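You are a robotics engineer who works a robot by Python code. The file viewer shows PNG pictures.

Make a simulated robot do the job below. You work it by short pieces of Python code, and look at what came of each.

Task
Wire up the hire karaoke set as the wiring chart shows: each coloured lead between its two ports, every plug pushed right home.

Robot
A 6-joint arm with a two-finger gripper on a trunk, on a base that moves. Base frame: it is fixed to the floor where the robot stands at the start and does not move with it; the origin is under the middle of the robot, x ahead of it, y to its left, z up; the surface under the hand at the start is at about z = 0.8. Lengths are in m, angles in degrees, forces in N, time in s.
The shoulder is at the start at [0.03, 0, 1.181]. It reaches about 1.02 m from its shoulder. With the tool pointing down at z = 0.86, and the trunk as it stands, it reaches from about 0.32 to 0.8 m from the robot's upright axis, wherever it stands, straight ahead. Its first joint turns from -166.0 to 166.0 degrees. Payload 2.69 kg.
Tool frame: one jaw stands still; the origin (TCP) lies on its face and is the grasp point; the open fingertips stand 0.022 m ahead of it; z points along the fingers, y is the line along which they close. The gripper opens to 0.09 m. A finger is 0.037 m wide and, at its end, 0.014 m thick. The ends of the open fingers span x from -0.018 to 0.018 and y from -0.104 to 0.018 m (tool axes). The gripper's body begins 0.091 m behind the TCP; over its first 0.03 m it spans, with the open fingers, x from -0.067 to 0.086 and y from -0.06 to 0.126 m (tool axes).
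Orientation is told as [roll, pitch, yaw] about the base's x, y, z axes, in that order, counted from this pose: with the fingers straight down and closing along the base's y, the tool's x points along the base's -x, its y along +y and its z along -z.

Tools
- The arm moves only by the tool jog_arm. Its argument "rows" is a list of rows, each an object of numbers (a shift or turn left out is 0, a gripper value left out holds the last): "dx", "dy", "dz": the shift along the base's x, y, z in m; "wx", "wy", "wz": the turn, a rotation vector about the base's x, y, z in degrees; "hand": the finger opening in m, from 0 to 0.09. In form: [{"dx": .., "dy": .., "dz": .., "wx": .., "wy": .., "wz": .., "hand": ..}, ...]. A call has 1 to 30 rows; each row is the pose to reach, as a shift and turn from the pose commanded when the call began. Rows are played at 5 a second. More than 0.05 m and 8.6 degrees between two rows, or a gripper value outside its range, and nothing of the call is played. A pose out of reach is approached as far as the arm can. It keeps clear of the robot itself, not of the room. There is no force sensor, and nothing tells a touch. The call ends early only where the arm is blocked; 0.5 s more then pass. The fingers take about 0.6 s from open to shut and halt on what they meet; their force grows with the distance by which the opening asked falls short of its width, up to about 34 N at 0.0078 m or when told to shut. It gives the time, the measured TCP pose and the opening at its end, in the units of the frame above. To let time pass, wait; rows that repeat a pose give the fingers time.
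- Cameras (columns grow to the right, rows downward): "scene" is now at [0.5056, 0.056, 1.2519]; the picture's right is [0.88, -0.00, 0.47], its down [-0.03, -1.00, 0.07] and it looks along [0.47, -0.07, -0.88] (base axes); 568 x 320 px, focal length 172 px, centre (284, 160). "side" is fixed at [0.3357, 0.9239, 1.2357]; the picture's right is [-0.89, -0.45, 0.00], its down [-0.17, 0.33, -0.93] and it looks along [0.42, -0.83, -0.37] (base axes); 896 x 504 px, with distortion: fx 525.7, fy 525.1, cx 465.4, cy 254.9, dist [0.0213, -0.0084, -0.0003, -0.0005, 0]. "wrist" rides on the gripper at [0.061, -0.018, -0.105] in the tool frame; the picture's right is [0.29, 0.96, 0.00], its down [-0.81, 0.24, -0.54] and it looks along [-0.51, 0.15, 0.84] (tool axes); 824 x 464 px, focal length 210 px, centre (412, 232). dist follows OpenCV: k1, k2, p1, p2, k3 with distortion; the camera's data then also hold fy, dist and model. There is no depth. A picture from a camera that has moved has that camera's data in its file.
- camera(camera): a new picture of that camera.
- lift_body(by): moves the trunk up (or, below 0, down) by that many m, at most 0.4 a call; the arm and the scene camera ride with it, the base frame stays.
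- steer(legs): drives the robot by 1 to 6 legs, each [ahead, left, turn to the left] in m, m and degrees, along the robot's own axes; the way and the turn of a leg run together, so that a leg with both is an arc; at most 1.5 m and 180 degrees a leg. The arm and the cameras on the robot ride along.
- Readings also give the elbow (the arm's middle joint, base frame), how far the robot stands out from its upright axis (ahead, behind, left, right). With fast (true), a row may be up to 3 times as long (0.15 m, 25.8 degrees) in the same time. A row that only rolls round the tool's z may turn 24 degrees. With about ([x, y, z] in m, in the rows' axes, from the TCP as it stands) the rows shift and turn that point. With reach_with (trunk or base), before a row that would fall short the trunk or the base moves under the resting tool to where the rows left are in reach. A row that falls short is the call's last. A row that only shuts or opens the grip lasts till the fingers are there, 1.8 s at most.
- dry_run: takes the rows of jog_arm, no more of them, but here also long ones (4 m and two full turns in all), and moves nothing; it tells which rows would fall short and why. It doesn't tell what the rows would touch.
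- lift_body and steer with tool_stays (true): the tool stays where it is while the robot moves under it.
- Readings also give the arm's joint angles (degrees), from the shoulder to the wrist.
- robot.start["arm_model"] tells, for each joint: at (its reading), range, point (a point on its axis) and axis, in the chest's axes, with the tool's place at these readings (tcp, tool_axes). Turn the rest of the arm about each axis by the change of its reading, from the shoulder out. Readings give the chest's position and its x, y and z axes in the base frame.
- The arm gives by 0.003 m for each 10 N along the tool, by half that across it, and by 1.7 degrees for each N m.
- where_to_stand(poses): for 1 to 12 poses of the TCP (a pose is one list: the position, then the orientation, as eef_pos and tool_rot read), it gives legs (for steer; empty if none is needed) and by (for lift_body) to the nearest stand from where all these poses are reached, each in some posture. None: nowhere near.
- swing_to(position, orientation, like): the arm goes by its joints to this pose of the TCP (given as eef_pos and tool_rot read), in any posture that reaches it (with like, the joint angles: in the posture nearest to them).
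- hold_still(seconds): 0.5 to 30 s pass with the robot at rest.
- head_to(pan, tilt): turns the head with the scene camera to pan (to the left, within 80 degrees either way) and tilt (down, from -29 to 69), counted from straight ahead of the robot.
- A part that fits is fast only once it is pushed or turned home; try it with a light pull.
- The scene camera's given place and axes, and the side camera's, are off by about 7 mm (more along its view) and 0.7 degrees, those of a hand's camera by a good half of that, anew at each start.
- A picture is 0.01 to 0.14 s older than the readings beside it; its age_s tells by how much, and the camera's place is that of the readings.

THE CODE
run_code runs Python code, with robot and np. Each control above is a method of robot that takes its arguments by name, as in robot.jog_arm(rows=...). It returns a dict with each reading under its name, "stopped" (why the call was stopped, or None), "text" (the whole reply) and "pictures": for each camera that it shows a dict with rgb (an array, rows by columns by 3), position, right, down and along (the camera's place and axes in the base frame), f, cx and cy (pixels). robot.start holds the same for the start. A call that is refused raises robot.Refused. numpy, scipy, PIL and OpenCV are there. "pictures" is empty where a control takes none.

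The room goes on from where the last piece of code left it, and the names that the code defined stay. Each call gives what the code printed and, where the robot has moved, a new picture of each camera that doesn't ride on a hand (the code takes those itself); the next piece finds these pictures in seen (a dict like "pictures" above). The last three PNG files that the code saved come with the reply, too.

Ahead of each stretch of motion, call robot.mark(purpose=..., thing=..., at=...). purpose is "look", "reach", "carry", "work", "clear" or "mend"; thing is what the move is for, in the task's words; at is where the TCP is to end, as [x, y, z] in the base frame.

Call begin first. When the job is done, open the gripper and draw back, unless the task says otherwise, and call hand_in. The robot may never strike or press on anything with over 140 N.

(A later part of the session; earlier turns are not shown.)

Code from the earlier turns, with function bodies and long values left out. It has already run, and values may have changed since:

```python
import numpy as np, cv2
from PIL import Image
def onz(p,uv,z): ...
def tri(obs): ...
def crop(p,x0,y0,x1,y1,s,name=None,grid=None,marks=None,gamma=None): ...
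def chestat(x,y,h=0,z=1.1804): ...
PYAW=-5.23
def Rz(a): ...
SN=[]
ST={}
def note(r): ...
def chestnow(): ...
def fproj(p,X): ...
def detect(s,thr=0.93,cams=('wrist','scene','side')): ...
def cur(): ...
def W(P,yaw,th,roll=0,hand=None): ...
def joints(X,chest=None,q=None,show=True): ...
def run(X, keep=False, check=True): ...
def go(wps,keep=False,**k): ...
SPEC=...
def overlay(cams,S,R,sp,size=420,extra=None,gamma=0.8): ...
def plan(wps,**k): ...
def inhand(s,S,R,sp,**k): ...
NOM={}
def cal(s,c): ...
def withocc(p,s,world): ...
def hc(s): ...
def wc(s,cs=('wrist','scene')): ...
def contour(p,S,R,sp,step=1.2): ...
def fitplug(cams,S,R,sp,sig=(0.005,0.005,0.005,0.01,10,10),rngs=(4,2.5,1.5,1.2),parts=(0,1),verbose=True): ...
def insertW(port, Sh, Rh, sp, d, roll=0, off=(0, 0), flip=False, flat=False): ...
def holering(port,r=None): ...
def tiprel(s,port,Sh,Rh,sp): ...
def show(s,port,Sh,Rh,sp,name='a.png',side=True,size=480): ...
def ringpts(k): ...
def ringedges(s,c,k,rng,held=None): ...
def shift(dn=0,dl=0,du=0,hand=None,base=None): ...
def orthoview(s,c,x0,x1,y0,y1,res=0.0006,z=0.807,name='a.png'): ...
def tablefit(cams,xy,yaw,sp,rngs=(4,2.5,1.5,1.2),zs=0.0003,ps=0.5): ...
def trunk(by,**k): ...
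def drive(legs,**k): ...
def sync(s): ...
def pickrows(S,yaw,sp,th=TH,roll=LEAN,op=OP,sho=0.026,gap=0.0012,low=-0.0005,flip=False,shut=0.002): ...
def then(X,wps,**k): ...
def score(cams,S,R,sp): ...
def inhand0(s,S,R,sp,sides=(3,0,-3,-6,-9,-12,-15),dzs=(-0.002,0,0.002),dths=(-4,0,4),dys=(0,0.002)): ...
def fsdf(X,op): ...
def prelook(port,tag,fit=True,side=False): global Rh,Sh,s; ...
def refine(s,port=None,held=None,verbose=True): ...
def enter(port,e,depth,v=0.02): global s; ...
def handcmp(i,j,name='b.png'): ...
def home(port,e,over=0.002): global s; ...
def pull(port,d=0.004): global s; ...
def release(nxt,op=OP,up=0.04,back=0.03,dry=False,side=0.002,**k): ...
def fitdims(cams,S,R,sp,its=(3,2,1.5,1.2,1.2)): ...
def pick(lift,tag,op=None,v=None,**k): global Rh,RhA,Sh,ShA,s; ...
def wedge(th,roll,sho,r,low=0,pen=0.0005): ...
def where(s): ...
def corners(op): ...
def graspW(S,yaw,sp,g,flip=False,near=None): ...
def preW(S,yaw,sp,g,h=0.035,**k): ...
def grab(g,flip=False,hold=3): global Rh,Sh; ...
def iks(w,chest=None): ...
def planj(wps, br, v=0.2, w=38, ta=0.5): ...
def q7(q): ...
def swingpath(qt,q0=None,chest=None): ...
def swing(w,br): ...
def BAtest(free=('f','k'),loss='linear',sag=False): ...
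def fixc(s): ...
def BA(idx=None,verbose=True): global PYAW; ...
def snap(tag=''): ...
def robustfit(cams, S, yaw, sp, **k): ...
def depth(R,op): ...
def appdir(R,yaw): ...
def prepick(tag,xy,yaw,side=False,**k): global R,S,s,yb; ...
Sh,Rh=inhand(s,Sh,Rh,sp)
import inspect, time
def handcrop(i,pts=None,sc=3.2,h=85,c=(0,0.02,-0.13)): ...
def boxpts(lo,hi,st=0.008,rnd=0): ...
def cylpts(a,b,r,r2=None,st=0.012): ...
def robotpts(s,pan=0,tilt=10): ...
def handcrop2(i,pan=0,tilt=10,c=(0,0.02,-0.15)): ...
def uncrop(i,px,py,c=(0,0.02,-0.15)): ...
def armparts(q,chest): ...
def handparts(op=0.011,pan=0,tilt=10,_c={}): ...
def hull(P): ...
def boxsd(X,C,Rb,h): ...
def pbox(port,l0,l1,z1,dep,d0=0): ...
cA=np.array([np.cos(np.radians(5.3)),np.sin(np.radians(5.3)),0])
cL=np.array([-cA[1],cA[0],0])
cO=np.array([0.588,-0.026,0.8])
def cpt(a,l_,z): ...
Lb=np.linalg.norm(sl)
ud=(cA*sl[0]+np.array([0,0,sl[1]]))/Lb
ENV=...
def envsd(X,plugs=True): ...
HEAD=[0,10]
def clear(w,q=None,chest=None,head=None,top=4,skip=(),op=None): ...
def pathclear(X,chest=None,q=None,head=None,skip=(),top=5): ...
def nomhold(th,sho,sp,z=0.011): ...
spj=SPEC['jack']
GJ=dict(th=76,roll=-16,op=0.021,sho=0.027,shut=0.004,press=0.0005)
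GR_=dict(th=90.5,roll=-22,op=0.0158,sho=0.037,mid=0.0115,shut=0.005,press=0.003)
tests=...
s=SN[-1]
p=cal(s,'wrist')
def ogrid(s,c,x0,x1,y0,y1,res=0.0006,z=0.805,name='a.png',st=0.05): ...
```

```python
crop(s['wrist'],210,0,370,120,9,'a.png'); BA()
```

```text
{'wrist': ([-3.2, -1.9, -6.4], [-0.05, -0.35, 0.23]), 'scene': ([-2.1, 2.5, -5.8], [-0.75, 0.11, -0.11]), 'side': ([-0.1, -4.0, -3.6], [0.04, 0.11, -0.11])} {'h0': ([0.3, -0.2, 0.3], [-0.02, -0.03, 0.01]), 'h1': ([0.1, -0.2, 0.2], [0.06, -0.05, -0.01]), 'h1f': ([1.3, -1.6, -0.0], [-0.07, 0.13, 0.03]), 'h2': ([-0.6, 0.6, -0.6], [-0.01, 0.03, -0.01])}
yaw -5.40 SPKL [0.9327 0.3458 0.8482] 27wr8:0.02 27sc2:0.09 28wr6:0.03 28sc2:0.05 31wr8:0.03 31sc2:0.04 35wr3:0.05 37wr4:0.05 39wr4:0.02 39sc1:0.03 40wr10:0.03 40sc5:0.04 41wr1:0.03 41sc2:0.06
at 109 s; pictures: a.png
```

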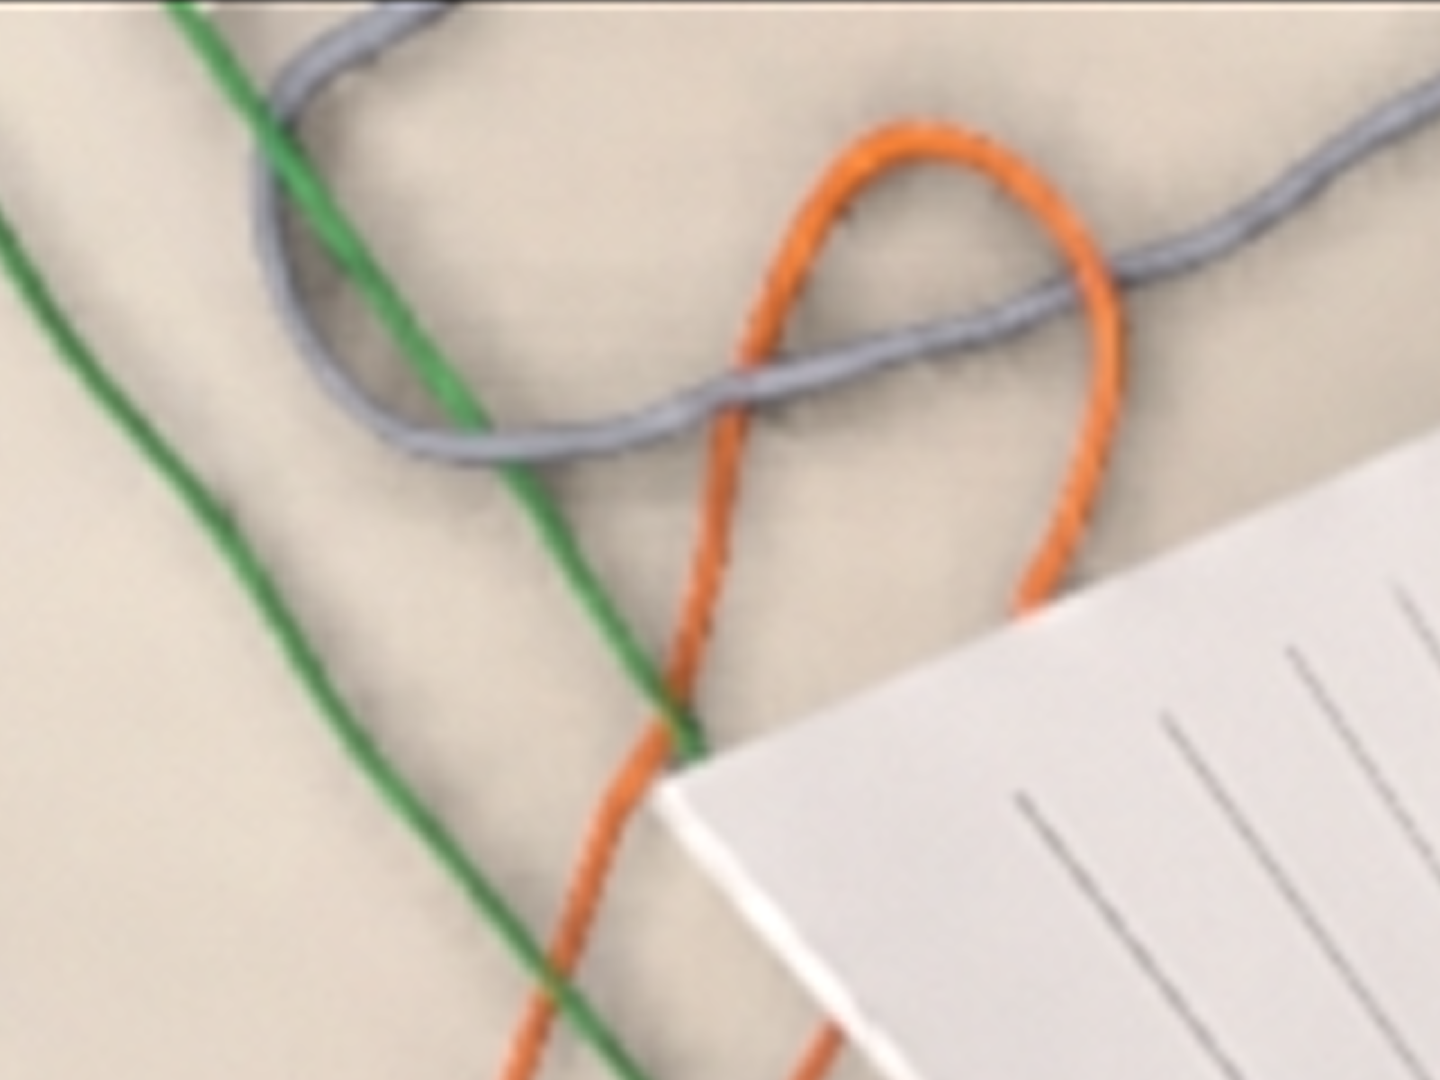

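```python
ENV['board']=(cO+ud*Lb/2-cL*0.21,np.c_[np.cross(cL,ud),cL,ud],np.array([0.004,0.212,Lb/2+0.003])); ENV['plate']=(cpt(0.095,-0.21,0.002),np.c_[cA,cL,[0,0,1]],np.array([0.095,0.21,0.002]))
WEDGE=hull([cpt(a,l_,z) for l_ in(-0.084,-0.34) for a,z in((0.003,0),(0.18,0),(0.113,0.195))])
ENV['table']=(np.array([0.755,0.03,0.78]),Rz(PYAW),np.array([0.33,0.70,0.02]))
sp=SPEC['jack']; S=np.array([0.858,-0.367,0.807]); yb=91
pw=preW(S,yb,sp,GJ,0.04); print(pw.round(3))
X=plan([W([0.845,-0.375,1.135],80,84,-6),W([0.87,-0.395,1.0],91,77,-14),pw],v=[0.2,0.2,0.16]); pathclear(X)
A,G,_=graspW(S,yb,sp,GJ); print(clear(G,iks(G)[0],top=6))
for z in (1.1,1.25,1.36,1.42):
    for th in (76,60,45):
        w=W([0.835,-0.36,z],91,th,0); print(z,th,[q.round(0).tolist() for q in iks(w)],[q.round(0).tolist() for q in iks(w,chestat(0.186,-0.317,0,1.45))])
```

```text
[  0.866  -0.394   0.865  91.     76.    -16.      0.021]
rows 15 ok True qmin [   2.   22.   51.    4.   60. -105.] qmax [ 10.  75. 101.  11.  76. -49.] step [1. 6. 7. 1. 3. 9.] end [  10.   75.   51.   11.   73. -105.] err 0.0
 clear [(19.3, 'head', 'board', 11), (37.6, 'mov', 'table', 14), (42.4, 'fix', 'table', 14), (52.4, 'fix', 'plate', 14), (55.7, 'fix', 'wedge', 14)]
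[(-3.6, 'mov', 'table'), (1.2, 'fix', 'table'), (20.5, 'fix', 'plate'), (35.4, 'fore', 'board'), (36.0, 'fix', 'wedge'), (38.8, 'head', 'board')]
1.1 76 [[9.0, 40.0, 82.0, 16.0, 61.0, -109.0]] [[9.0, 62.0, 82.0, 21.0, 41.0, -117.0], [9.0, 62.0, 82.0, -159.0, -41.0, 63.0]]
1.1 60 [[15.0, 43.0, 80.0, 31.0, 69.0, -120.0], [15.0, 43.0, 80.0, -149.0, -69.0, 60.0]] [[15.0, 66.0, 77.0, 37.0, 53.0, -133.0], [15.0, 66.0, 77.0, -143.0, -53.0, 47.0]]
1.1 45 [[19.0, 48.0, 77.0, 43.0, 78.0, -128.0], [19.0, 48.0, 77.0, -137.0, -78.0, 52.0]] [[19.0, 72.0, 70.0, 47.0, 66.0, -141.0], [19.0, 72.0, 70.0, -133.0, -66.0, 39.0]]
1.25 76 [[9.0, 33.0, 70.0, 14.0, 80.0, -103.0]] [[9.0, 47.0, 84.0, 17.0, 52.0, -111.0], [9.0, 47.0, 84.0, -163.0, -53.0, 69.0]]
1.25 60 [[15.0, 36.0, 69.0, 29.0, 85.0, -111.0], [15.0, 36.0, 69.0, -151.0, -85.0, 69.0]] [[15.0, 51.0, 81.0, 33.0, 61.0, -125.0], [15.0, 51.0, 81.0, -147.0, -61.0, 55.0]]
1.25 45 [[19.0, 40.0, 68.0, 42.0, 91.0, -117.0], [19.0, 40.0, 68.0, -138.0, -91.0, 63.0]] [[19.0, 56.0, 77.0, 44.0, 72.0, -134.0], [19.0, 56.0, 77.0, -136.0, -72.0, 46.0]]
1.36 76 [[9.0, 34.0, 52.0, 14.0, 96.0, -99.0]] [[9.0, 39.0, 81.0, 15.0, 64.0, -107.0]]
1.36 60 [[15.0, 36.0, 53.0, 29.0, 99.0, -103.0], [15.0, 36.0, 53.0, -151.0, -99.0, 77.0]] [[15.0, 42.0, 78.0, 31.0, 71.0, -119.0], [15.0, 42.0, 78.0, -149.0, -71.0, 61.0]]
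1.36 45 [[19.0, 38.0, 54.0, 43.0, 102.0, -106.0], [19.0, 38.0, 54.0, -137.0, -102.0, 74.0]] [[19.0, 47.0, 76.0, 43.0, 79.0, -126.0], [19.0, 47.0, 76.0, -137.0, -79.0, 54.0]]
1.42 76 [[9.0, 38.0, 35.0, 15.0, 109.0, -96.0]] [[9.0, 36.0, 77.0, 15.0, 71.0, -105.0]]
1.42 60 [[15.0, 39.0, 37.0, 31.0, 110.0, -97.0], [15.0, 39.0, 37.0, -149.0, -110.0, 83.0]] [[15.0, 39.0, 75.0, 30.0, 77.0, -115.0], [15.0, 39.0, 75.0, -150.0, -77.0, 65.0]]
1.42 45 [[19.0, 41.0, 41.0, 45.0, 110.0, -98.0], [19.0, 41.0, 41.0, -135.0, -110.0, 82.0]] [[19.0, 43.0, 73.0, 42.0, 84.0, -122.0], [19.0, 43.0, 73.0, -138.0, -84.0, 58.0]]
at 109 s; pictures: none, as the robot has not moved
```

```python
robot.mark(purpose='reach',thing='green plug',at=[0.853,-0.394,0.823])
X=plan([W([0.855,-0.378,1.135],82,83,-7),W([0.882,-0.395,1.0],91,77,-14),pw],v=[0.2,0.2,0.16]); pathclear(X); run(X)
prepick('green pre',(0.858,-0.367),91)
Image.fromarray(s['wrist']['rgb']).resize((1236,696),Image.LANCZOS).save('w.png')
```

```text
rows 15 ok True qmin [   2.   22.   51.    4.   60. -105.] qmax [ 10.  75. 101.  11.  78. -49.] step [1. 6. 7. 1. 4. 9.] end [  10.   75.   51.   11.   73. -105.] err 0.0
 clear [(24.0, 'head', 'board', 11), (37.6, 'mov', 'table', 14), (42.4, 'fix', 'table', 14), (52.4, 'fix', 'plate', 14), (55.7, 'fix', 'wedge', 14)]
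t 113.4 P [0.8654, -0.3951, 0.8656] err(n,l,u) mm [-0.5 -1.3  0.2] ang err [ 0.5 -0.1 -0. ] w 0.0209 q [  10.   74.   53.   11.   72. -105.] chest z 1.2093
 plug [ 0.8556 -0.367   0.8094] yaw 89.6 pitch -3.2 scores [23.9, 23.8, 23.8, 23.8, 16.1]
at 113 s; pictures: scene, side, a.png, w.png
```

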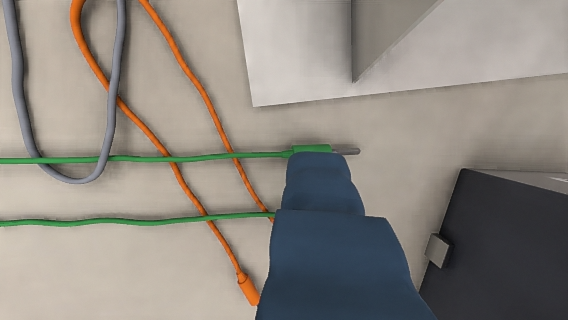

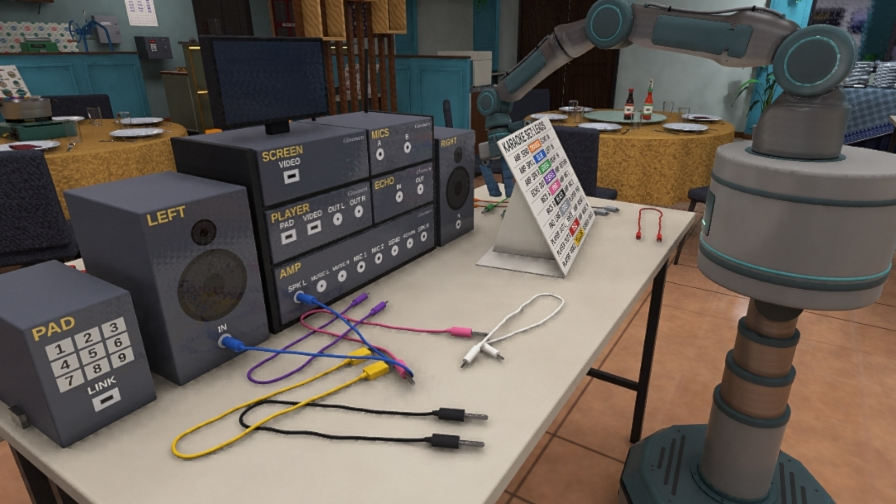

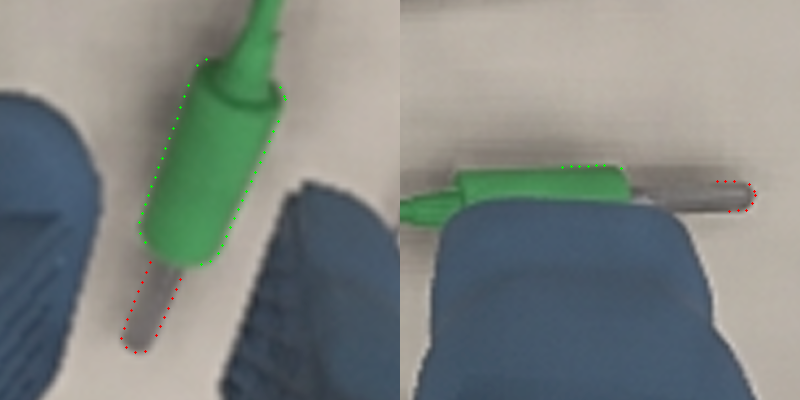

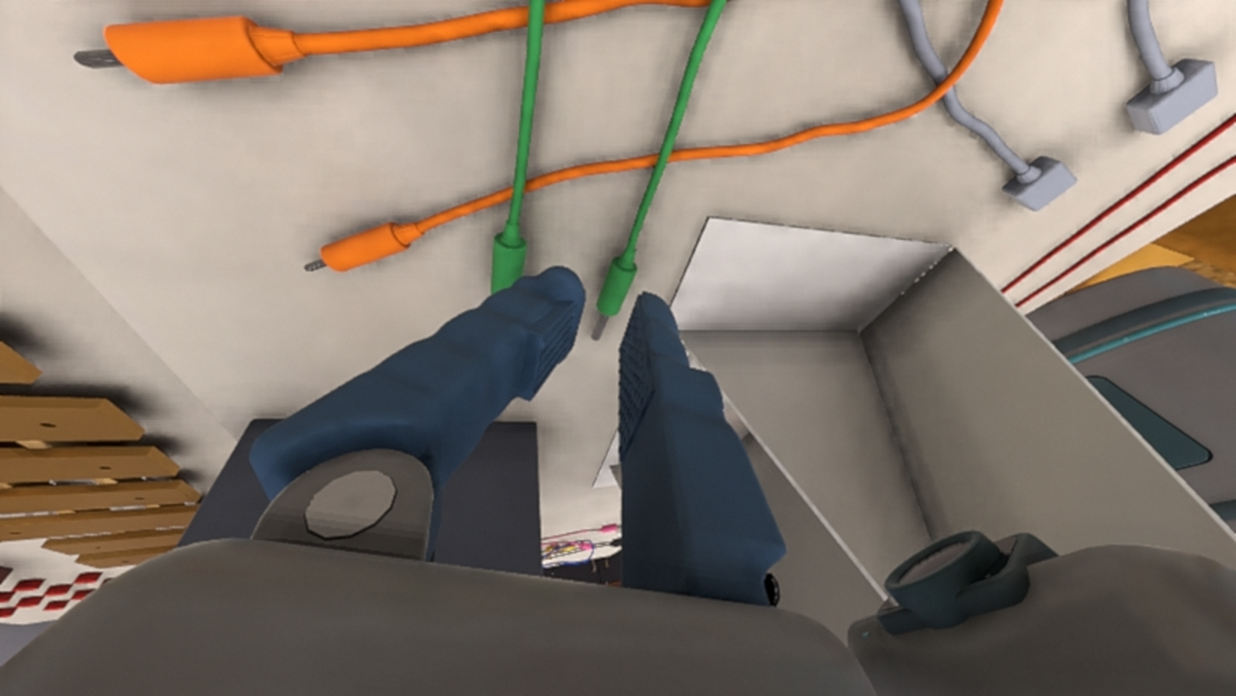

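```python
print('green U',onz(cal(SN[41],'scene'),(260,202),0.803))
r=grab(GJ); print(r['width'])
if r['width']>0.009:
    robot.mark(purpose='carry',thing='green lead',at=[0.85,-0.37,1.36])
    c=cur()[0]; go([W(c[:3]+[0.004,0,0.03],c[3],76,-15),W([0.87,-0.385,0.93],c[3],76,-12)],v=[0.1,0.18])
    s=snap('green lifted'); Sh,Rh=inhand0(s,Sh,Rh,sp); Image.fromarray(overlay(hc(s),Sh,Rh,sp,500)).save('a.png')
```

```text
green U [ 0.8567 -0.6365  0.803 ]
t 115.5 P [0.8518, -0.3925, 0.8249] err(n,l,u) mm [0.1 1.5 0.7] ang err [-0.6  0.2  0.1] w 0.0111 q [  11.   76.   56.   12.   66. -105.] chest z 1.2093
0.0111
t 117.2 P [0.871, -0.3843, 0.9305] err(n,l,u) mm [0.9 0.8 0.5] ang err [-0.1 -0.  -0. ] w 0.0111 q [  10.   64.   62.   13.   68. -104.] chest z 1.2093
 scores [24.7, 24.7, 24.7]
 fit n [(33, 29), (0, 39)] med res 0.16 sig [0.21 0.1  0.16] [0.  0.4 0.3]
 in hand S [-22.1  -7.5  20.2] theta 73.3 side -1.4 tip [-50.6  -8.2  28.8]
at 117 s; pictures: scene, side, a.png
```

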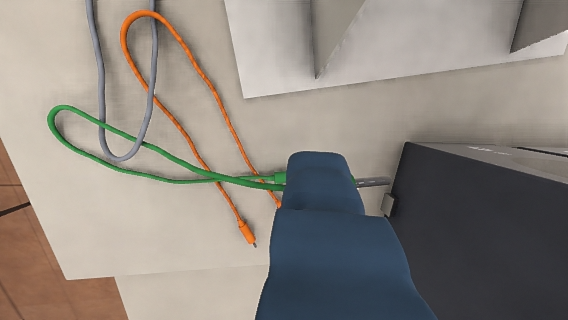

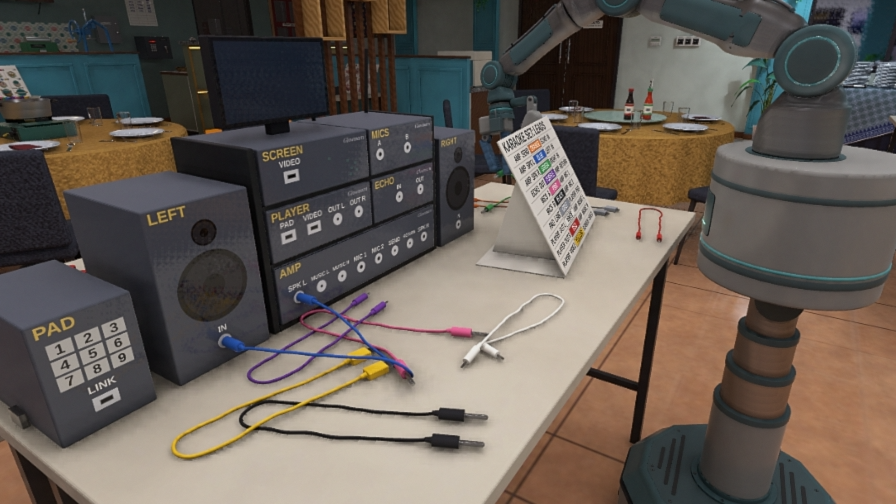

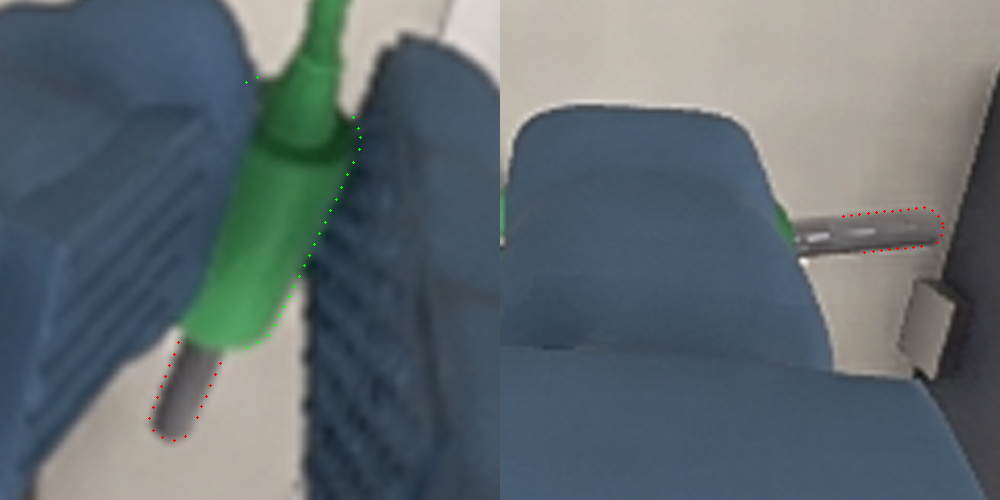

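```python
X=plan([W([0.872,-0.39,1.1],88,74,-8),W([0.85,-0.41,1.25],80,66,-2),W([0.835,-0.41,1.40],70,58,0)],v=0.16); pathclear(X); run(X)
s=snap('green high')
Image.fromarray(s['wrist']['rgb']).resize((1236,696),Image.LANCZOS).save('w.png'); crop(s['side'],400,0,720,280,3.5,'b.png')
```

```text
rows 18 ok True qmin [  10.   31.   55.   13.   68. -104.] qmax [ 20.  65.  65.  32.  94. -88.] step [1. 3. 2. 2. 2. 3.] end [ 20.  31.  55.  32.  94. -88.] err 0.0
 clear [(15.3, 'head', 'board', 0), (71.9, 'fix', 'board', 4), (75.7, 'head', 'wedge', 0), (80.7, 'body', 'board', 1), (83.1, 'fix', 'wedge', 0)]
t 121.7 P [0.8331, -0.4102, 1.4003] err(n,l,u) mm [-1.9 -0.4  0.3] ang err [-0.4  0.  -0. ] w 0.0111 q [ 20.  30.  56.  32.  93. -88.] chest z 1.2095
at 123 s; pictures: scene, side, w.png, b.png
```

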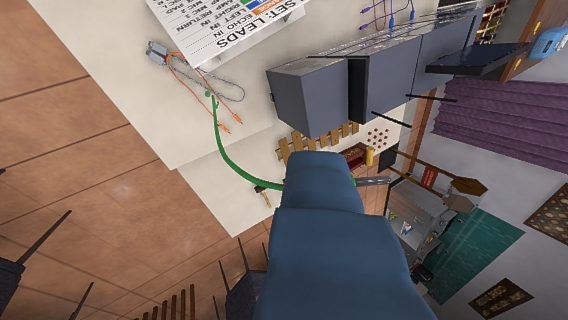

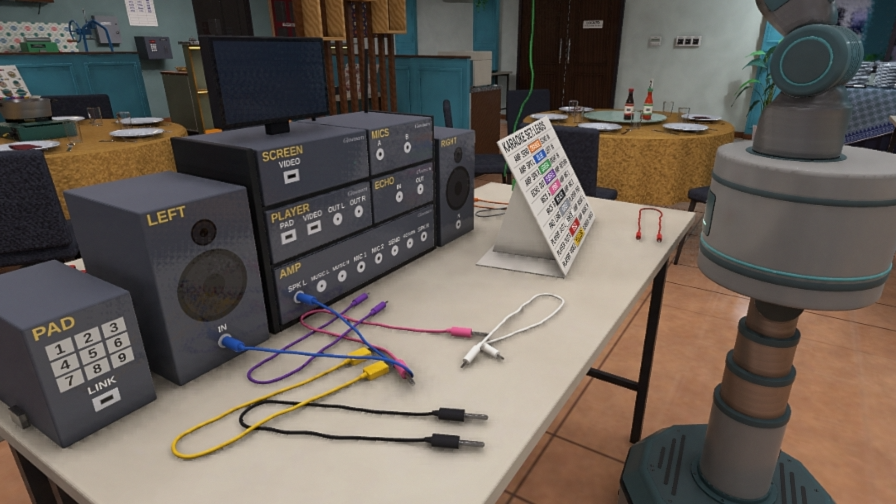

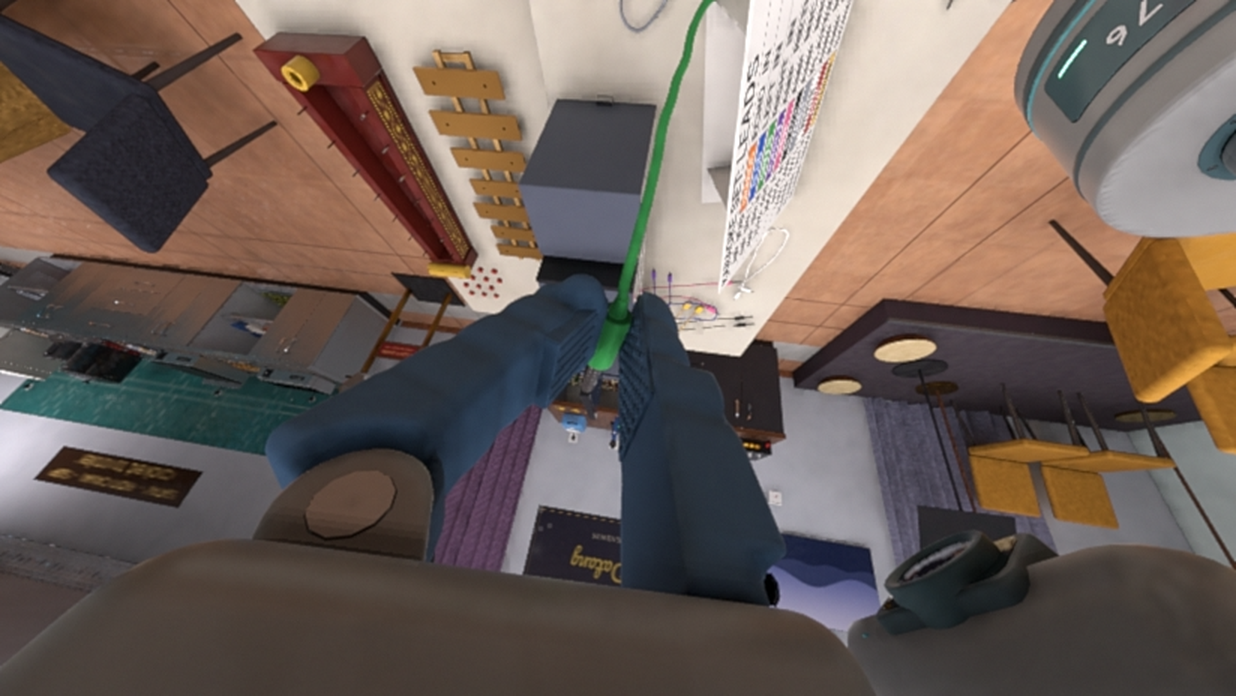

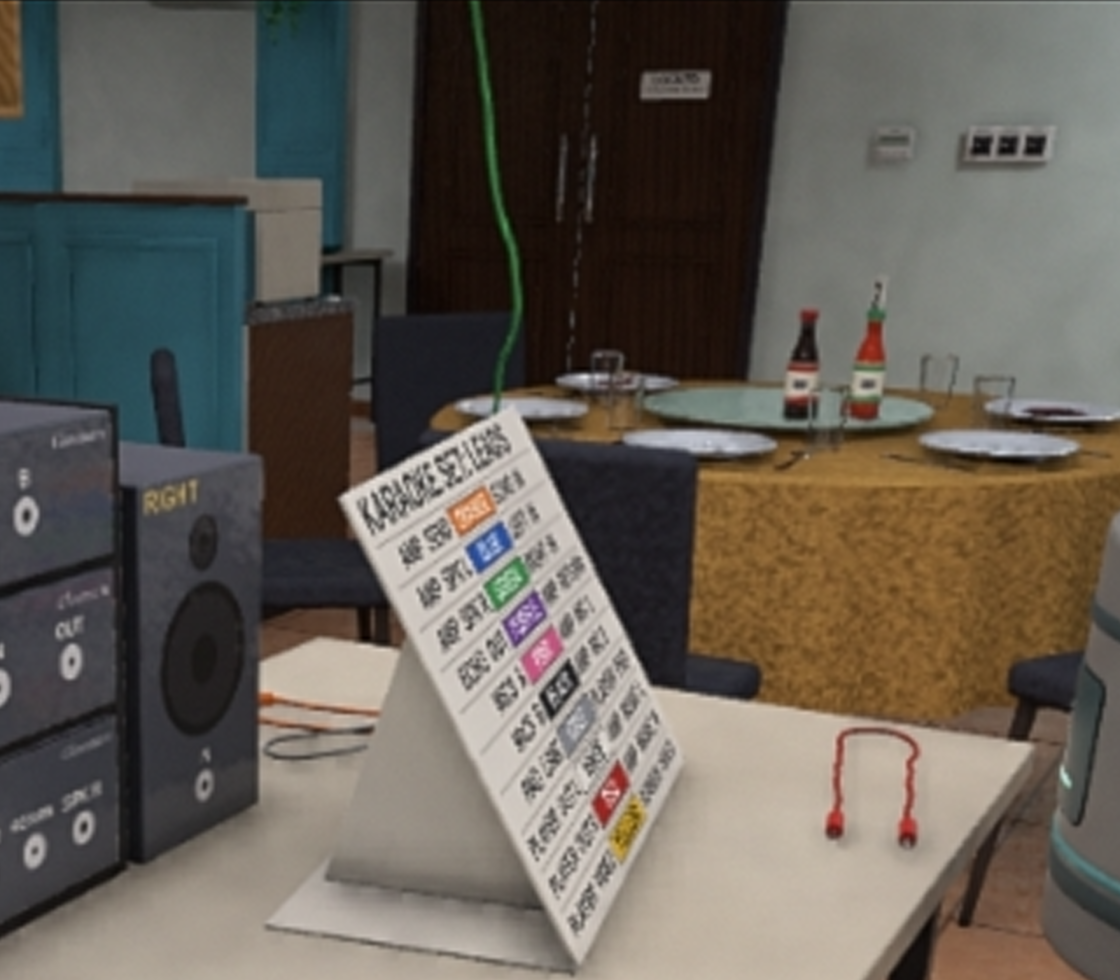

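```python
crop(s['scene'],130,20,270,150,8,'a.png'); ogrid(s,'scene',0.6,1.1,-0.7,-0.2,0.0006,name='b.png')
print(s['r']['clock'])
s2=snap('green high2'); crop(s2['scene'],130,20,270,150,8,'c.png')
```

```text
121.7
at 126 s; pictures: a.png, b.png, c.png
```

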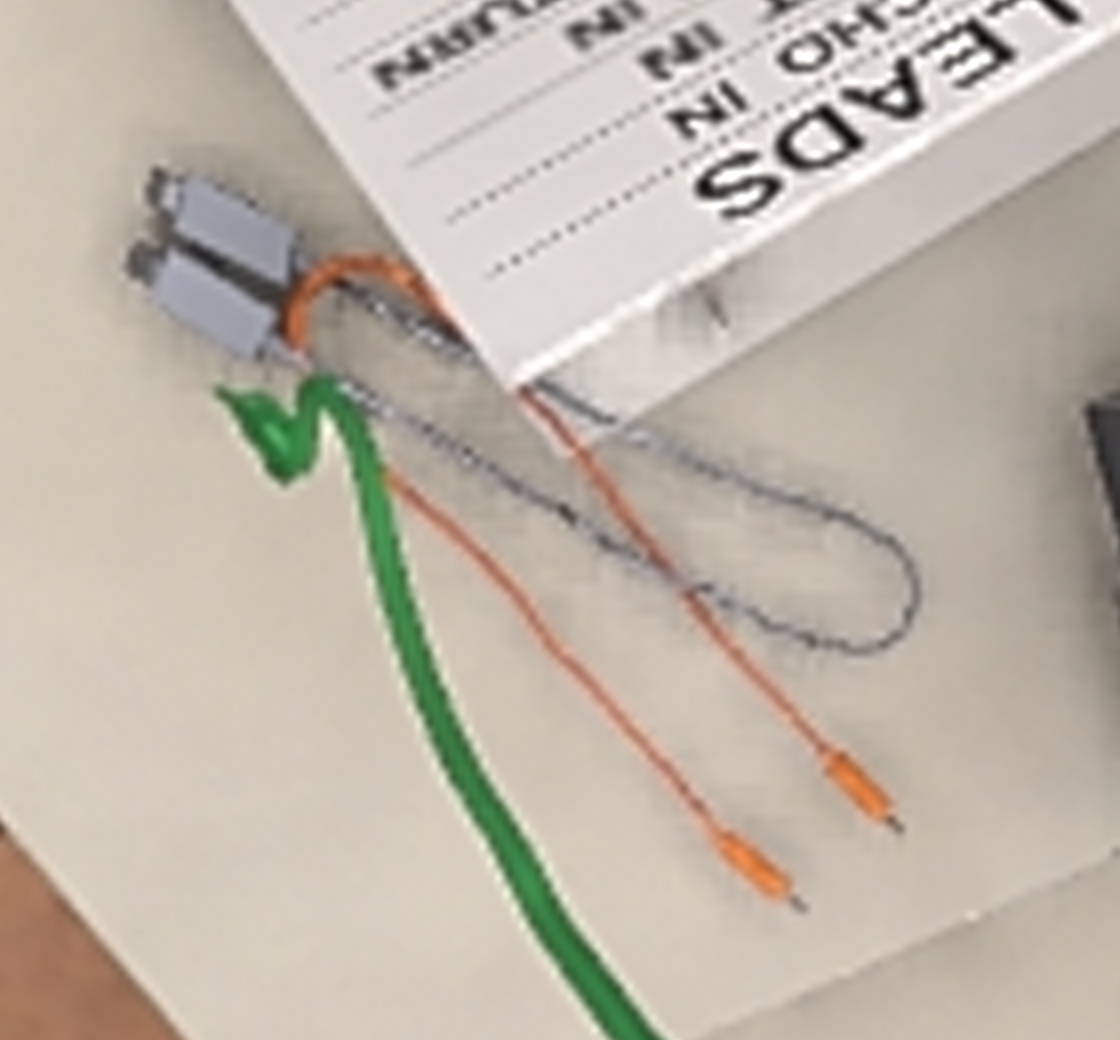

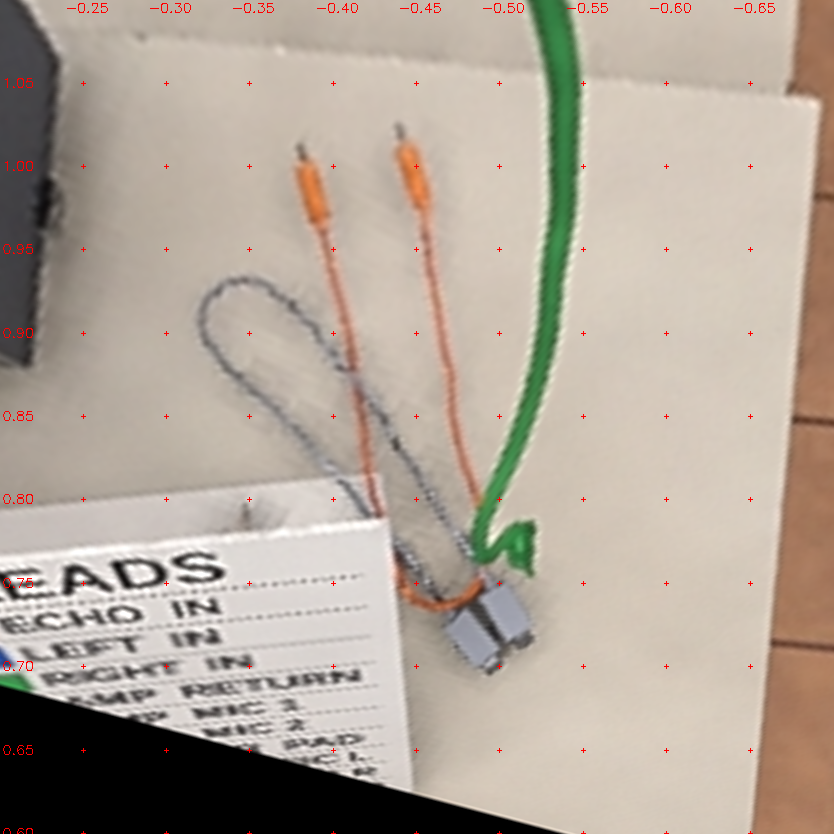

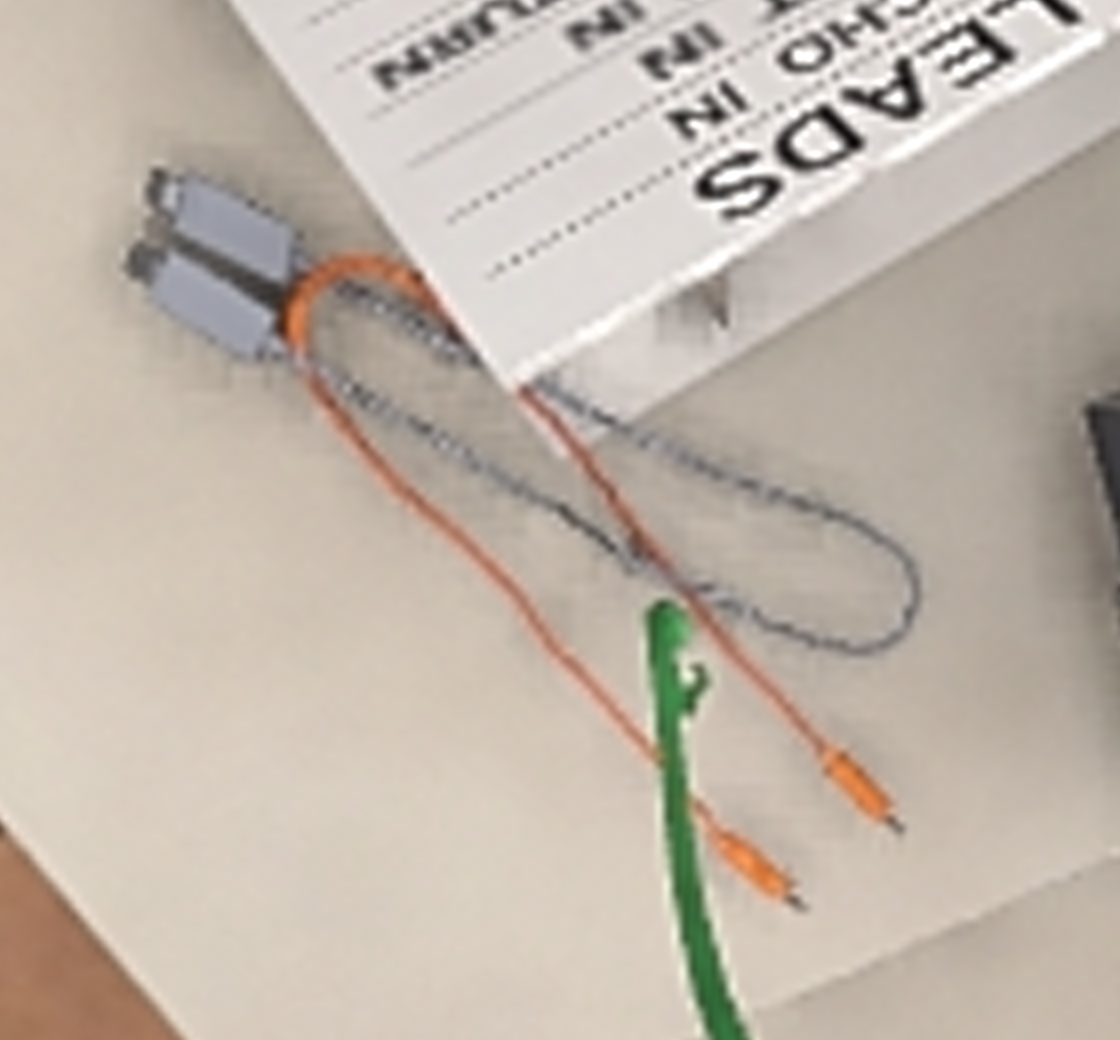

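```python
Sh,Rh=inhand(s2,Sh,Rh,sp,rngs=(2,1.5,1.2))
def rinpath(roll,b,d=-0.007):
    wi=insertW('RIN',Sh,Rh,sp,d,roll); c=cur()[0].copy(); c[:2]+=np.array(b[:2])-chestnow()[0][:2]
    w1=shift(-0.008,0.035,0.008,base=wi); w2=shift(-0.02,0.17,0.06,base=wi)
    return wi,c,[W([0.76,0.2,1.33],50,62,5),W([0.77,0.12,1.08],15,70,25),w2,w1,wi]
for b in [(0.2,0.2,1.209),(0.2,0.3,1.209),(0.13,0.3,1.209),(0.2,0.3,1.1),(0.25,0.3,1.209),(0.25,0.4,1.209)]:
  for roll in (44,48):
    ch=chestat(b[0],b[1],0,b[2]); wi,c,wp=rinpath(roll,b); qs=[q for q in iks(wi,ch) if q[4]>0]
    wh=insertW('RIN',Sh,Rh,sp,0.0298,roll); qh=[q for q in iks(wh,ch) if q[4]>0]
    print(b,roll,[q.round(0).tolist() for q in qs],clear(wi,qs[0],ch,top=4) if qs else None,clear(wh,qh[0],ch,top=3) if qh else None)
print(wi.round(3))
```

```text
fit n [(32, 20), (0, 44)] med res 0.18 sig [0.21 0.11 0.19] [0.  0.4 0.3]
 in hand S [-22.3  -7.2  20. ] theta 72.4 side -0.8 tip [-50.7  -7.7  29. ]
(0.2, 0.2, 1.209) 44 [[17.0, 66.0, 92.0, -103.0, 37.0, 77.0]] [(8.3, 'cam', 'wedge'), (12.0, 'fix', 'table'), (20.0, 'fore', 'board'), (23.4, 'j5', 'board')] [(4.4, 'fix', 'spkR'), (8.2, 'mov', 'spkR'), (12.0, 'fix', 'table')]
(0.2, 0.2, 1.209) 48 [[15.0, 68.0, 91.0, -104.0, 42.0, 78.0]] [(11.6, 'fix', 'table'), (13.8, 'cam', 'wedge'), (22.3, 'head', 'plate'), (25.1, 'head', 'table')] [(4.4, 'fix', 'spkR'), (8.2, 'mov', 'spkR'), (11.6, 'fix', 'table')]
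(0.2, 0.3, 1.209) 44 [[26.0, 69.0, 84.0, -105.0, 32.0, 69.0]] [(8.3, 'cam', 'wedge'), (12.0, 'fix', 'table'), (24.1, 'fore', 'board'), (25.8, 'fix', 'plate')] [(4.4, 'fix', 'spkR'), (8.2, 'mov', 'spkR'), (12.0, 'fix', 'table')]
(0.2, 0.3, 1.209) 48 [[25.0, 70.0, 84.0, -108.0, 37.0, 71.0]] [(11.6, 'fix', 'table'), (13.8, 'cam', 'wedge'), (22.3, 'head', 'plate'), (25.1, 'head', 'table')] [(4.4, 'fix', 'spkR'), (8.2, 'mov', 'spkR'), (11.6, 'fix', 'table')]
(0.13, 0.3, 1.209) 44 [[23.0, 75.0, 67.0, -86.0, 32.0, 49.0]] [(8.3, 'cam', 'wedge'), (12.0, 'fix', 'table'), (25.8, 'fix', 'plate'), (26.3, 'fore', 'board')] [(4.4, 'fix', 'spkR'), (8.2, 'mov', 'spkR'), (12.0, 'fix', 'table')]
(0.13, 0.3, 1.209) 48 [[22.0, 76.0, 67.0, -91.0, 36.0, 53.0]] [(11.6, 'fix', 'table'), (13.8, 'cam', 'wedge'), (22.3, 'head', 'plate'), (25.1, 'head', 'table')] [(4.4, 'fix', 'spkR'), (8.2, 'mov', 'spkR'), (11.6, 'fix', 'table')]
(0.2, 0.3, 1.1) 44 [[26.0, 56.0, 90.0, -95.0, 31.0, 57.0]] [(8.3, 'cam', 'wedge'), (12.0, 'fix', 'table'), (25.8, 'fix', 'plate'), (26.5, 'fore', 'board')] [(4.4, 'fix', 'spkR'), (8.2, 'mov', 'spkR'), (12.0, 'fix', 'table')]
(0.2, 0.3, 1.1) 48 [[25.0, 57.0, 91.0, -100.0, 35.0, 61.0]] [(11.6, 'fix', 'table'), (13.8, 'cam', 'wedge'), (22.3, 'head', 'plate'), (25.1, 'head', 'table')] [(4.4, 'fix', 'spkR'), (8.2, 'mov', 'spkR'), (11.6, 'fix', 'table')]
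(0.25, 0.3, 1.209) 44 [[28.0, 66.0, 94.0, -118.0, 34.0, 81.0]] [(8.3, 'cam', 'wedge'), (12.0, 'fix', 'table'), (20.6, 'j5', 'board'), (23.8, 'fore', 'board')] [(4.4, 'fix', 'spkR'), (8.2, 'mov', 'spkR'), (12.0, 'fix', 'table')]
(0.25, 0.3, 1.209) 48 [[27.0, 67.0, 94.0, -119.0, 38.0, 82.0]] [(11.6, 'fix', 'table'), (13.8, 'cam', 'wedge'), (22.3, 'head', 'plate'), (25.1, 'head', 'table')] [(4.4, 'fix', 'spkR'), (8.2, 'mov', 'spkR'), (11.6, 'fix', 'table')]
(0.25, 0.4, 1.209) 44 [[36.0, 70.0, 82.0, -116.0, 27.0, 70.0]] [(8.3, 'cam', 'wedge'), (12.0, 'fix', 'table'), (25.8, 'fix', 'plate'), (27.0, 'j5', 'board')] [(4.4, 'fix', 'spkR'), (8.2, 'mov', 'spkR'), (12.0, 'fix', 'table')]
(0.25, 0.4, 1.209) 48 [[35.0, 71.0, 82.0, -119.0, 32.0, 73.0]] [(11.6, 'fix', 'table'), (13.8, 'cam', 'wedge'), (22.3, 'head', 'plate'), (25.1, 'head', 'table')] [(4.4, 'fix', 'spkR'), (8.2, 'mov', 'spkR'), (11.6, 'fix', 'table')]
[ 0.824 -0.123  0.839 -4.159 73.314 47.993    nan]
at 126 s; pictures: none, as the robot has not moved
```

```python
ims=[]
for i in range(4):
    r=robot.camera(camera='scene'); ims.append(crop(r['pictures']['scene'],150,40,270,150,3)); print(r['clock']); time.sleep(0.2)
Image.fromarray(np.hstack(ims)).save('a.png')
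```

```text
Traceback (most recent call last):
  File "code90", line 3, in <module>
    r=robot.camera(camera='scene'); ims.append(crop(r['pictures']['scene'],150,40,270,150,3)); print(r['clock']); time.sleep(0.2)
                                                                                                     ~^^^^^^^^^
KeyError: 'clock'
at 128 s; pictures: none, as the robot has not moved
```

```python
ims=[]
for i in range(4):
    r=robot.camera(camera='scene'); ims.append(crop(r['pictures']['scene'],150,40,270,150,3)); time.sleep(0.1)
Image.fromarray(np.hstack(ims)).save('a.png'); print(r['text'][:300])
```

```text
taken
at 132 s; pictures: a.png
```

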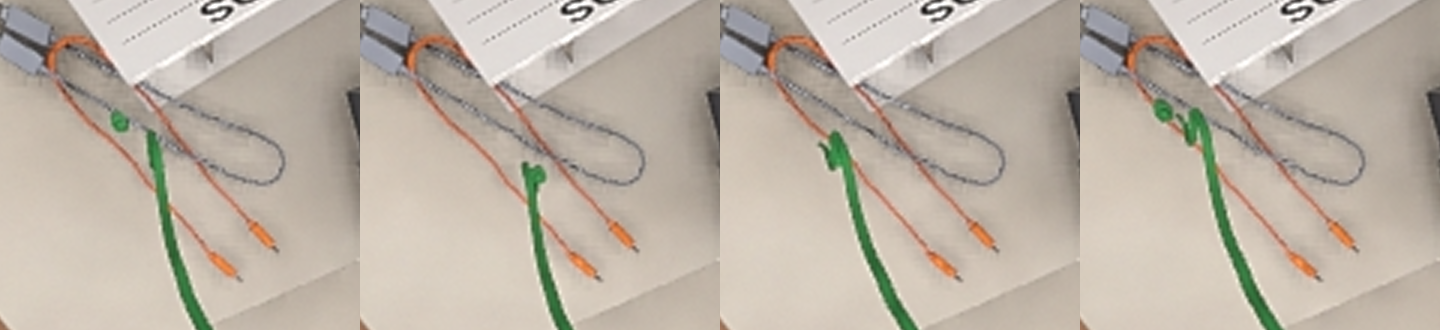

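```python
robot.mark(purpose='carry',thing='green lead',at=[0.84,0.15,1.40])
drive([[0.005,0.56,0]]); s=snap('green drv')
Image.fromarray(s['wrist']['rgb']).resize((1236,696),Image.LANCZOS).save('w.png')
wi,c,wp=rinpath(47,chestnow()[0]); X=plan(wp,v=[0.2,0.2,0.2,0.14,0.06]); pathclear(X)
```

```text
t 135.4 P [0.8441, 0.1435, 1.3989] rot [0.1, -32.0, 69.5] w 0.0111 q [20.2, 30.0, 0.0, 56.2, 32.0, 93.1, -88.3] base [0.1969, 0.2456, -0.6] chest z 1.2092 stopped None
rows 26 ok False qmin [   2.    7.   56. -106.   14.  -88.] qmax [ 20.  68. 121.  32.  93.  78.] step [ 3.  7. 13. 33. 10. 37.] end [  19.   68.   88. -106.   39.   75.] err 0.0
 clear [(11.7, 'fix', 'table', 25), (12.5, 'cam', 'wedge', 25), (24.3, 'head', 'plate', 25), (25.5, 'fix', 'plate', 24), (27.0, 'head', 'table', 25)]
at 136 s; pictures: scene, side, w.png
```

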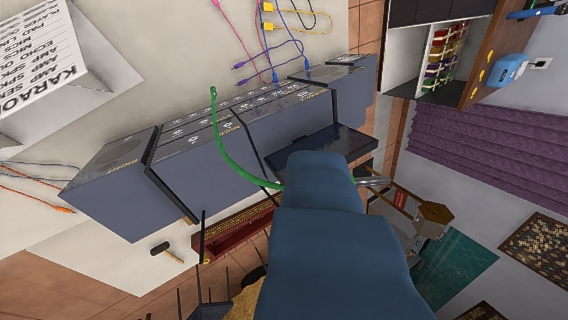

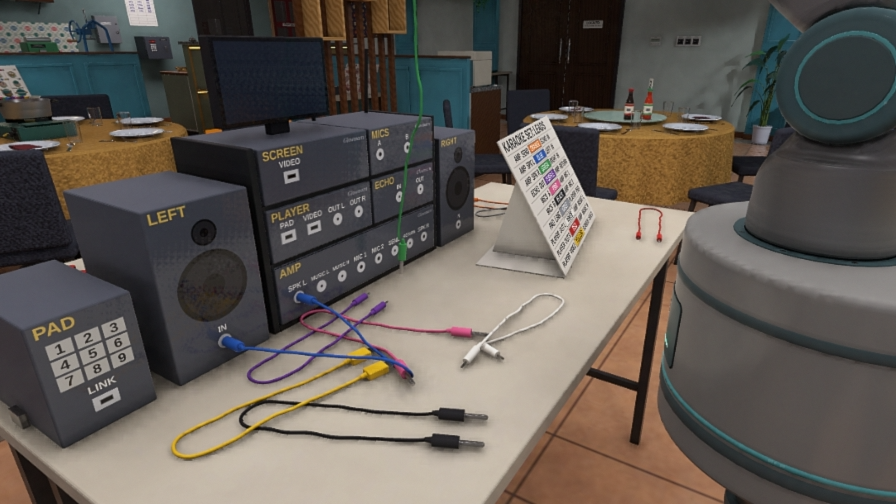

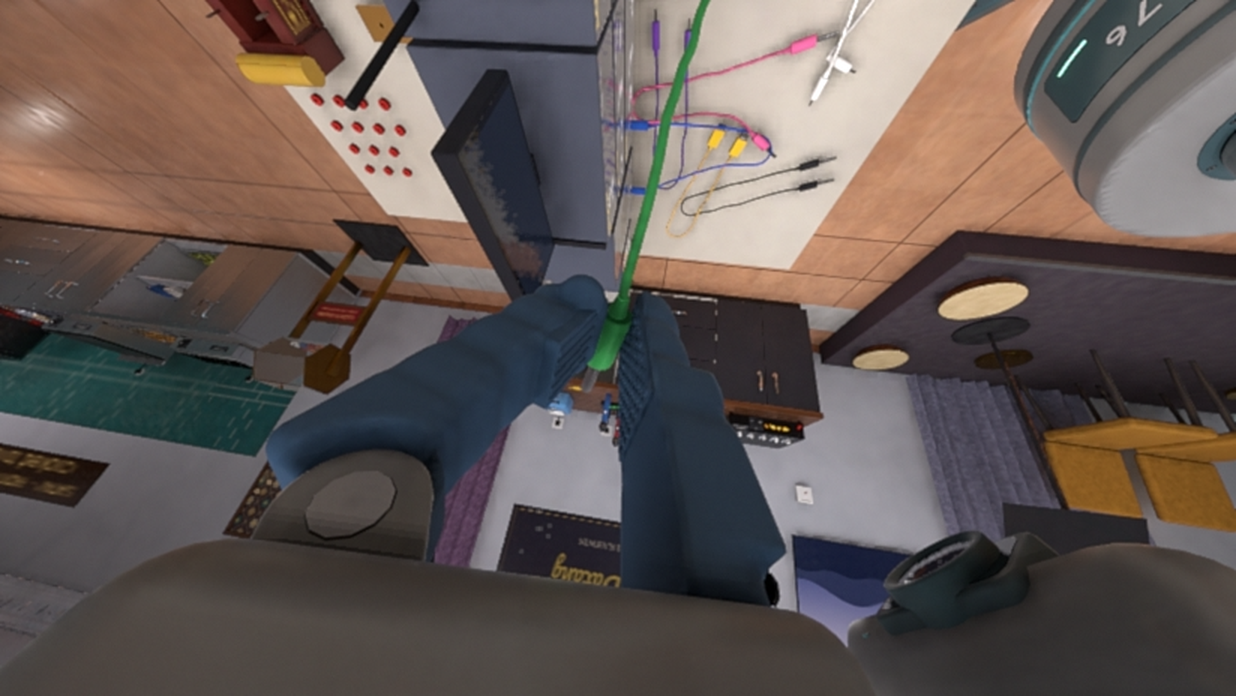

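```python
print(tri([(cal(s,'side'),(402,271)),(cal(s,'scene'),(213,88))]))
wi=insertW('RIN',Sh,Rh,sp,-0.007,47); w1=shift(-0.006,0.035,0.008,base=wi); w2=shift(-0.012,0.15,0.07,base=wi); w2[5]=50
for r1,r2 in((10,40),(18,48)):
    wp=[W([0.785,0.2,1.365],50,64,r1),W([0.785,0.13,1.17],15,72,r2),w2,w1,wi]
    X=plan(wp,v=[0.16,0.2,0.2,0.14,0.06]); pathclear(X); print(joints(X,show=False)[1][:,3:].round(0).T)
```

```text
(array([0.8643, 0.1425, 0.8284]), [array([-0.9, -0.1]), array([-0.5, -0.3])])
rows 27 ok False qmin [  -1.    6.   56. -106.   26.  -88.] qmax [ 20.  68. 118.  32.  93.  77.] step [ 3.  7. 12. 24. 11. 27.] end [  19.   68.   88. -106.   39.   75.] err 0.0
 clear [(11.7, 'fix', 'table', 26), (12.5, 'cam', 'wedge', 26), (24.3, 'head', 'plate', 26), (25.5, 'fix', 'plate', 26), (27.0, 'head', 'table', 26)]
[[  32.   32.   30.   27.   23.   18.   10.   -1.  -21.  -44.  -63.  -73.  -80.  -85.  -89.  -91.  -92.  -93.  -93.  -95.  -98. -100. -103. -104. -105. -105.
  -106. -106.]
 [  93.   91.   83.   73.   62.   52.   42.   33.   27.   26.   29.   33.   35.   37.   39.   41.   44.   46.   46.   46.   44.   43.   41.   40.   39.   39.
    39.   39.]
 [ -88.  -88.  -86.  -82.  -76.  -68.  -59.  -45.  -23.    4.   27.   41.   51.   58.   64.   69.   72.   74.   75.   76.   76.   77.   77.   77.   76.   75.
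    75.   75.]]
rows 27 ok False qmin [  -4.    4.   56. -106.   24.  -88.] qmax [ 20.  68. 120.  32.  93.  77.] step [ 3.  8. 12. 26. 12. 30.] end [  19.   68.   88. -106.   39.   75.] err 0.0
 clear [(11.7, 'fix', 'table', 26), (12.5, 'cam', 'wedge', 26), (24.3, 'head', 'plate', 26), (25.5, 'fix', 'plate', 26), (27.0, 'head', 'table', 26)]
[[  32.   32.   30.   28.   24.   17.    8.   -7.  -32.  -58.  -75.  -82.  -87.  -90.  -92.  -93.  -93.  -93.  -93.  -95.  -97. -100. -102. -104. -105. -105.
  -106. -106.]
 [  93.   91.   82.   71.   59.   48.   37.   29.   24.   26.   32.   38.   41.   42.   43.   44.   45.   46.   47.   46.   44.   43.   41.   40.   39.   39.
    39.   39.]
 [ -88.  -88.  -88.  -85.  -80.  -72.  -61.  -44.  -16.   14.   36.   48.   55.   61.   66.   70.   72.   74.   75.   76.   76.   77.   77.   77.   76.   75.
    75.   75.]]
at 136 s; pictures: none, as the robot has not moved
```

```python
wp=[W([0.772,0.215,1.405],55,68,16),W([0.775,0.15,1.25],30,84,38),W([0.79,0.1,1.05],8,80,48),w2]
X=plan(wp,v=[0.12,0.16,0.2,0.2]); ok=pathclear(X); print(joints(X,show=False)[1][:,3:].round(0).T)
if ok:
    robot.mark(purpose='carry',thing='green plug to RIGHT IN',at=[float(v) for v in w2[:3]])
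    run(X); s=snap('green w2'); detect(s,0.94); refine(s); Sh,Rh=inhand(s,Sh,Rh,sp,rngs=(2,1.5,1.2))
    Image.fromarray(s['wrist']['rgb']).resize((1236,696),Image.LANCZOS).save('w.png')
```

```text
rows 21 ok True qmin [ -4.   3.  56. -92.  41. -88.] qmax [ 20.  59. 115.  32.  93.  75.] step [ 3.  6.  9. 14.  8. 17.] end [  3.  59.  99. -92.  48.  75.] err 0.0
 clear [(52.9, 'fix', 'stack', 20), (56.9, 'mov', 'stack', 20), (60.8, 'teal', 'stack', 20), (75.5, 'head', 'stack', 20), (77.6, 'body', 'stack', 20)]
[[ 32.  32.  30.  27.  23.  17.  10.   1. -11. -25. -39. -49. -58. -66. -72. -77. -81. -85. -88. -90. -92. -92.]
 [ 93.  91.  86.  78.  71.  64.  57.  49.  44.  41.  41.  41.  41.  41.  43.  45.  46.  46.  47.  47.  47.  48.]
 [-88. -88. -87. -85. -81. -75. -67. -57. -43. -26.  -9.   6.  19.  31.  42.  51.  58.  64.  69.  72.  74.  75.]]
t 142.0 P [0.8246, 0.0277, 0.9107] err(n,l,u) mm [-1.5 -0.3  1.3] ang err [0.4 0.7 0.1] w 0.0111 q [  3.  58. 100. -92.  48.  75.] chest z 1.2082
 rings wMIC2:27/0.08 wEIN:26/1.01 wRIN:40/0.52 sRET:24/0.95 sSPKR:40/0.57 sEOUT:40/0.09 sRIN:31/0.07 e [-0.8 -0.5  0.8] [-0.06 -0.19  0.1 ] dport [0. 0. 0.]
 fit n [(20, 21), (0, 44)] med res 0.20 sig [0.23 0.17 0.31] [0.  0.8 0.5]
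 in hand S [-24.4  -7.2  23.8] theta 74.9 side -1.1 tip [-53.2  -7.7  31.5]
at 142 s; pictures: scene, side, w.png
```

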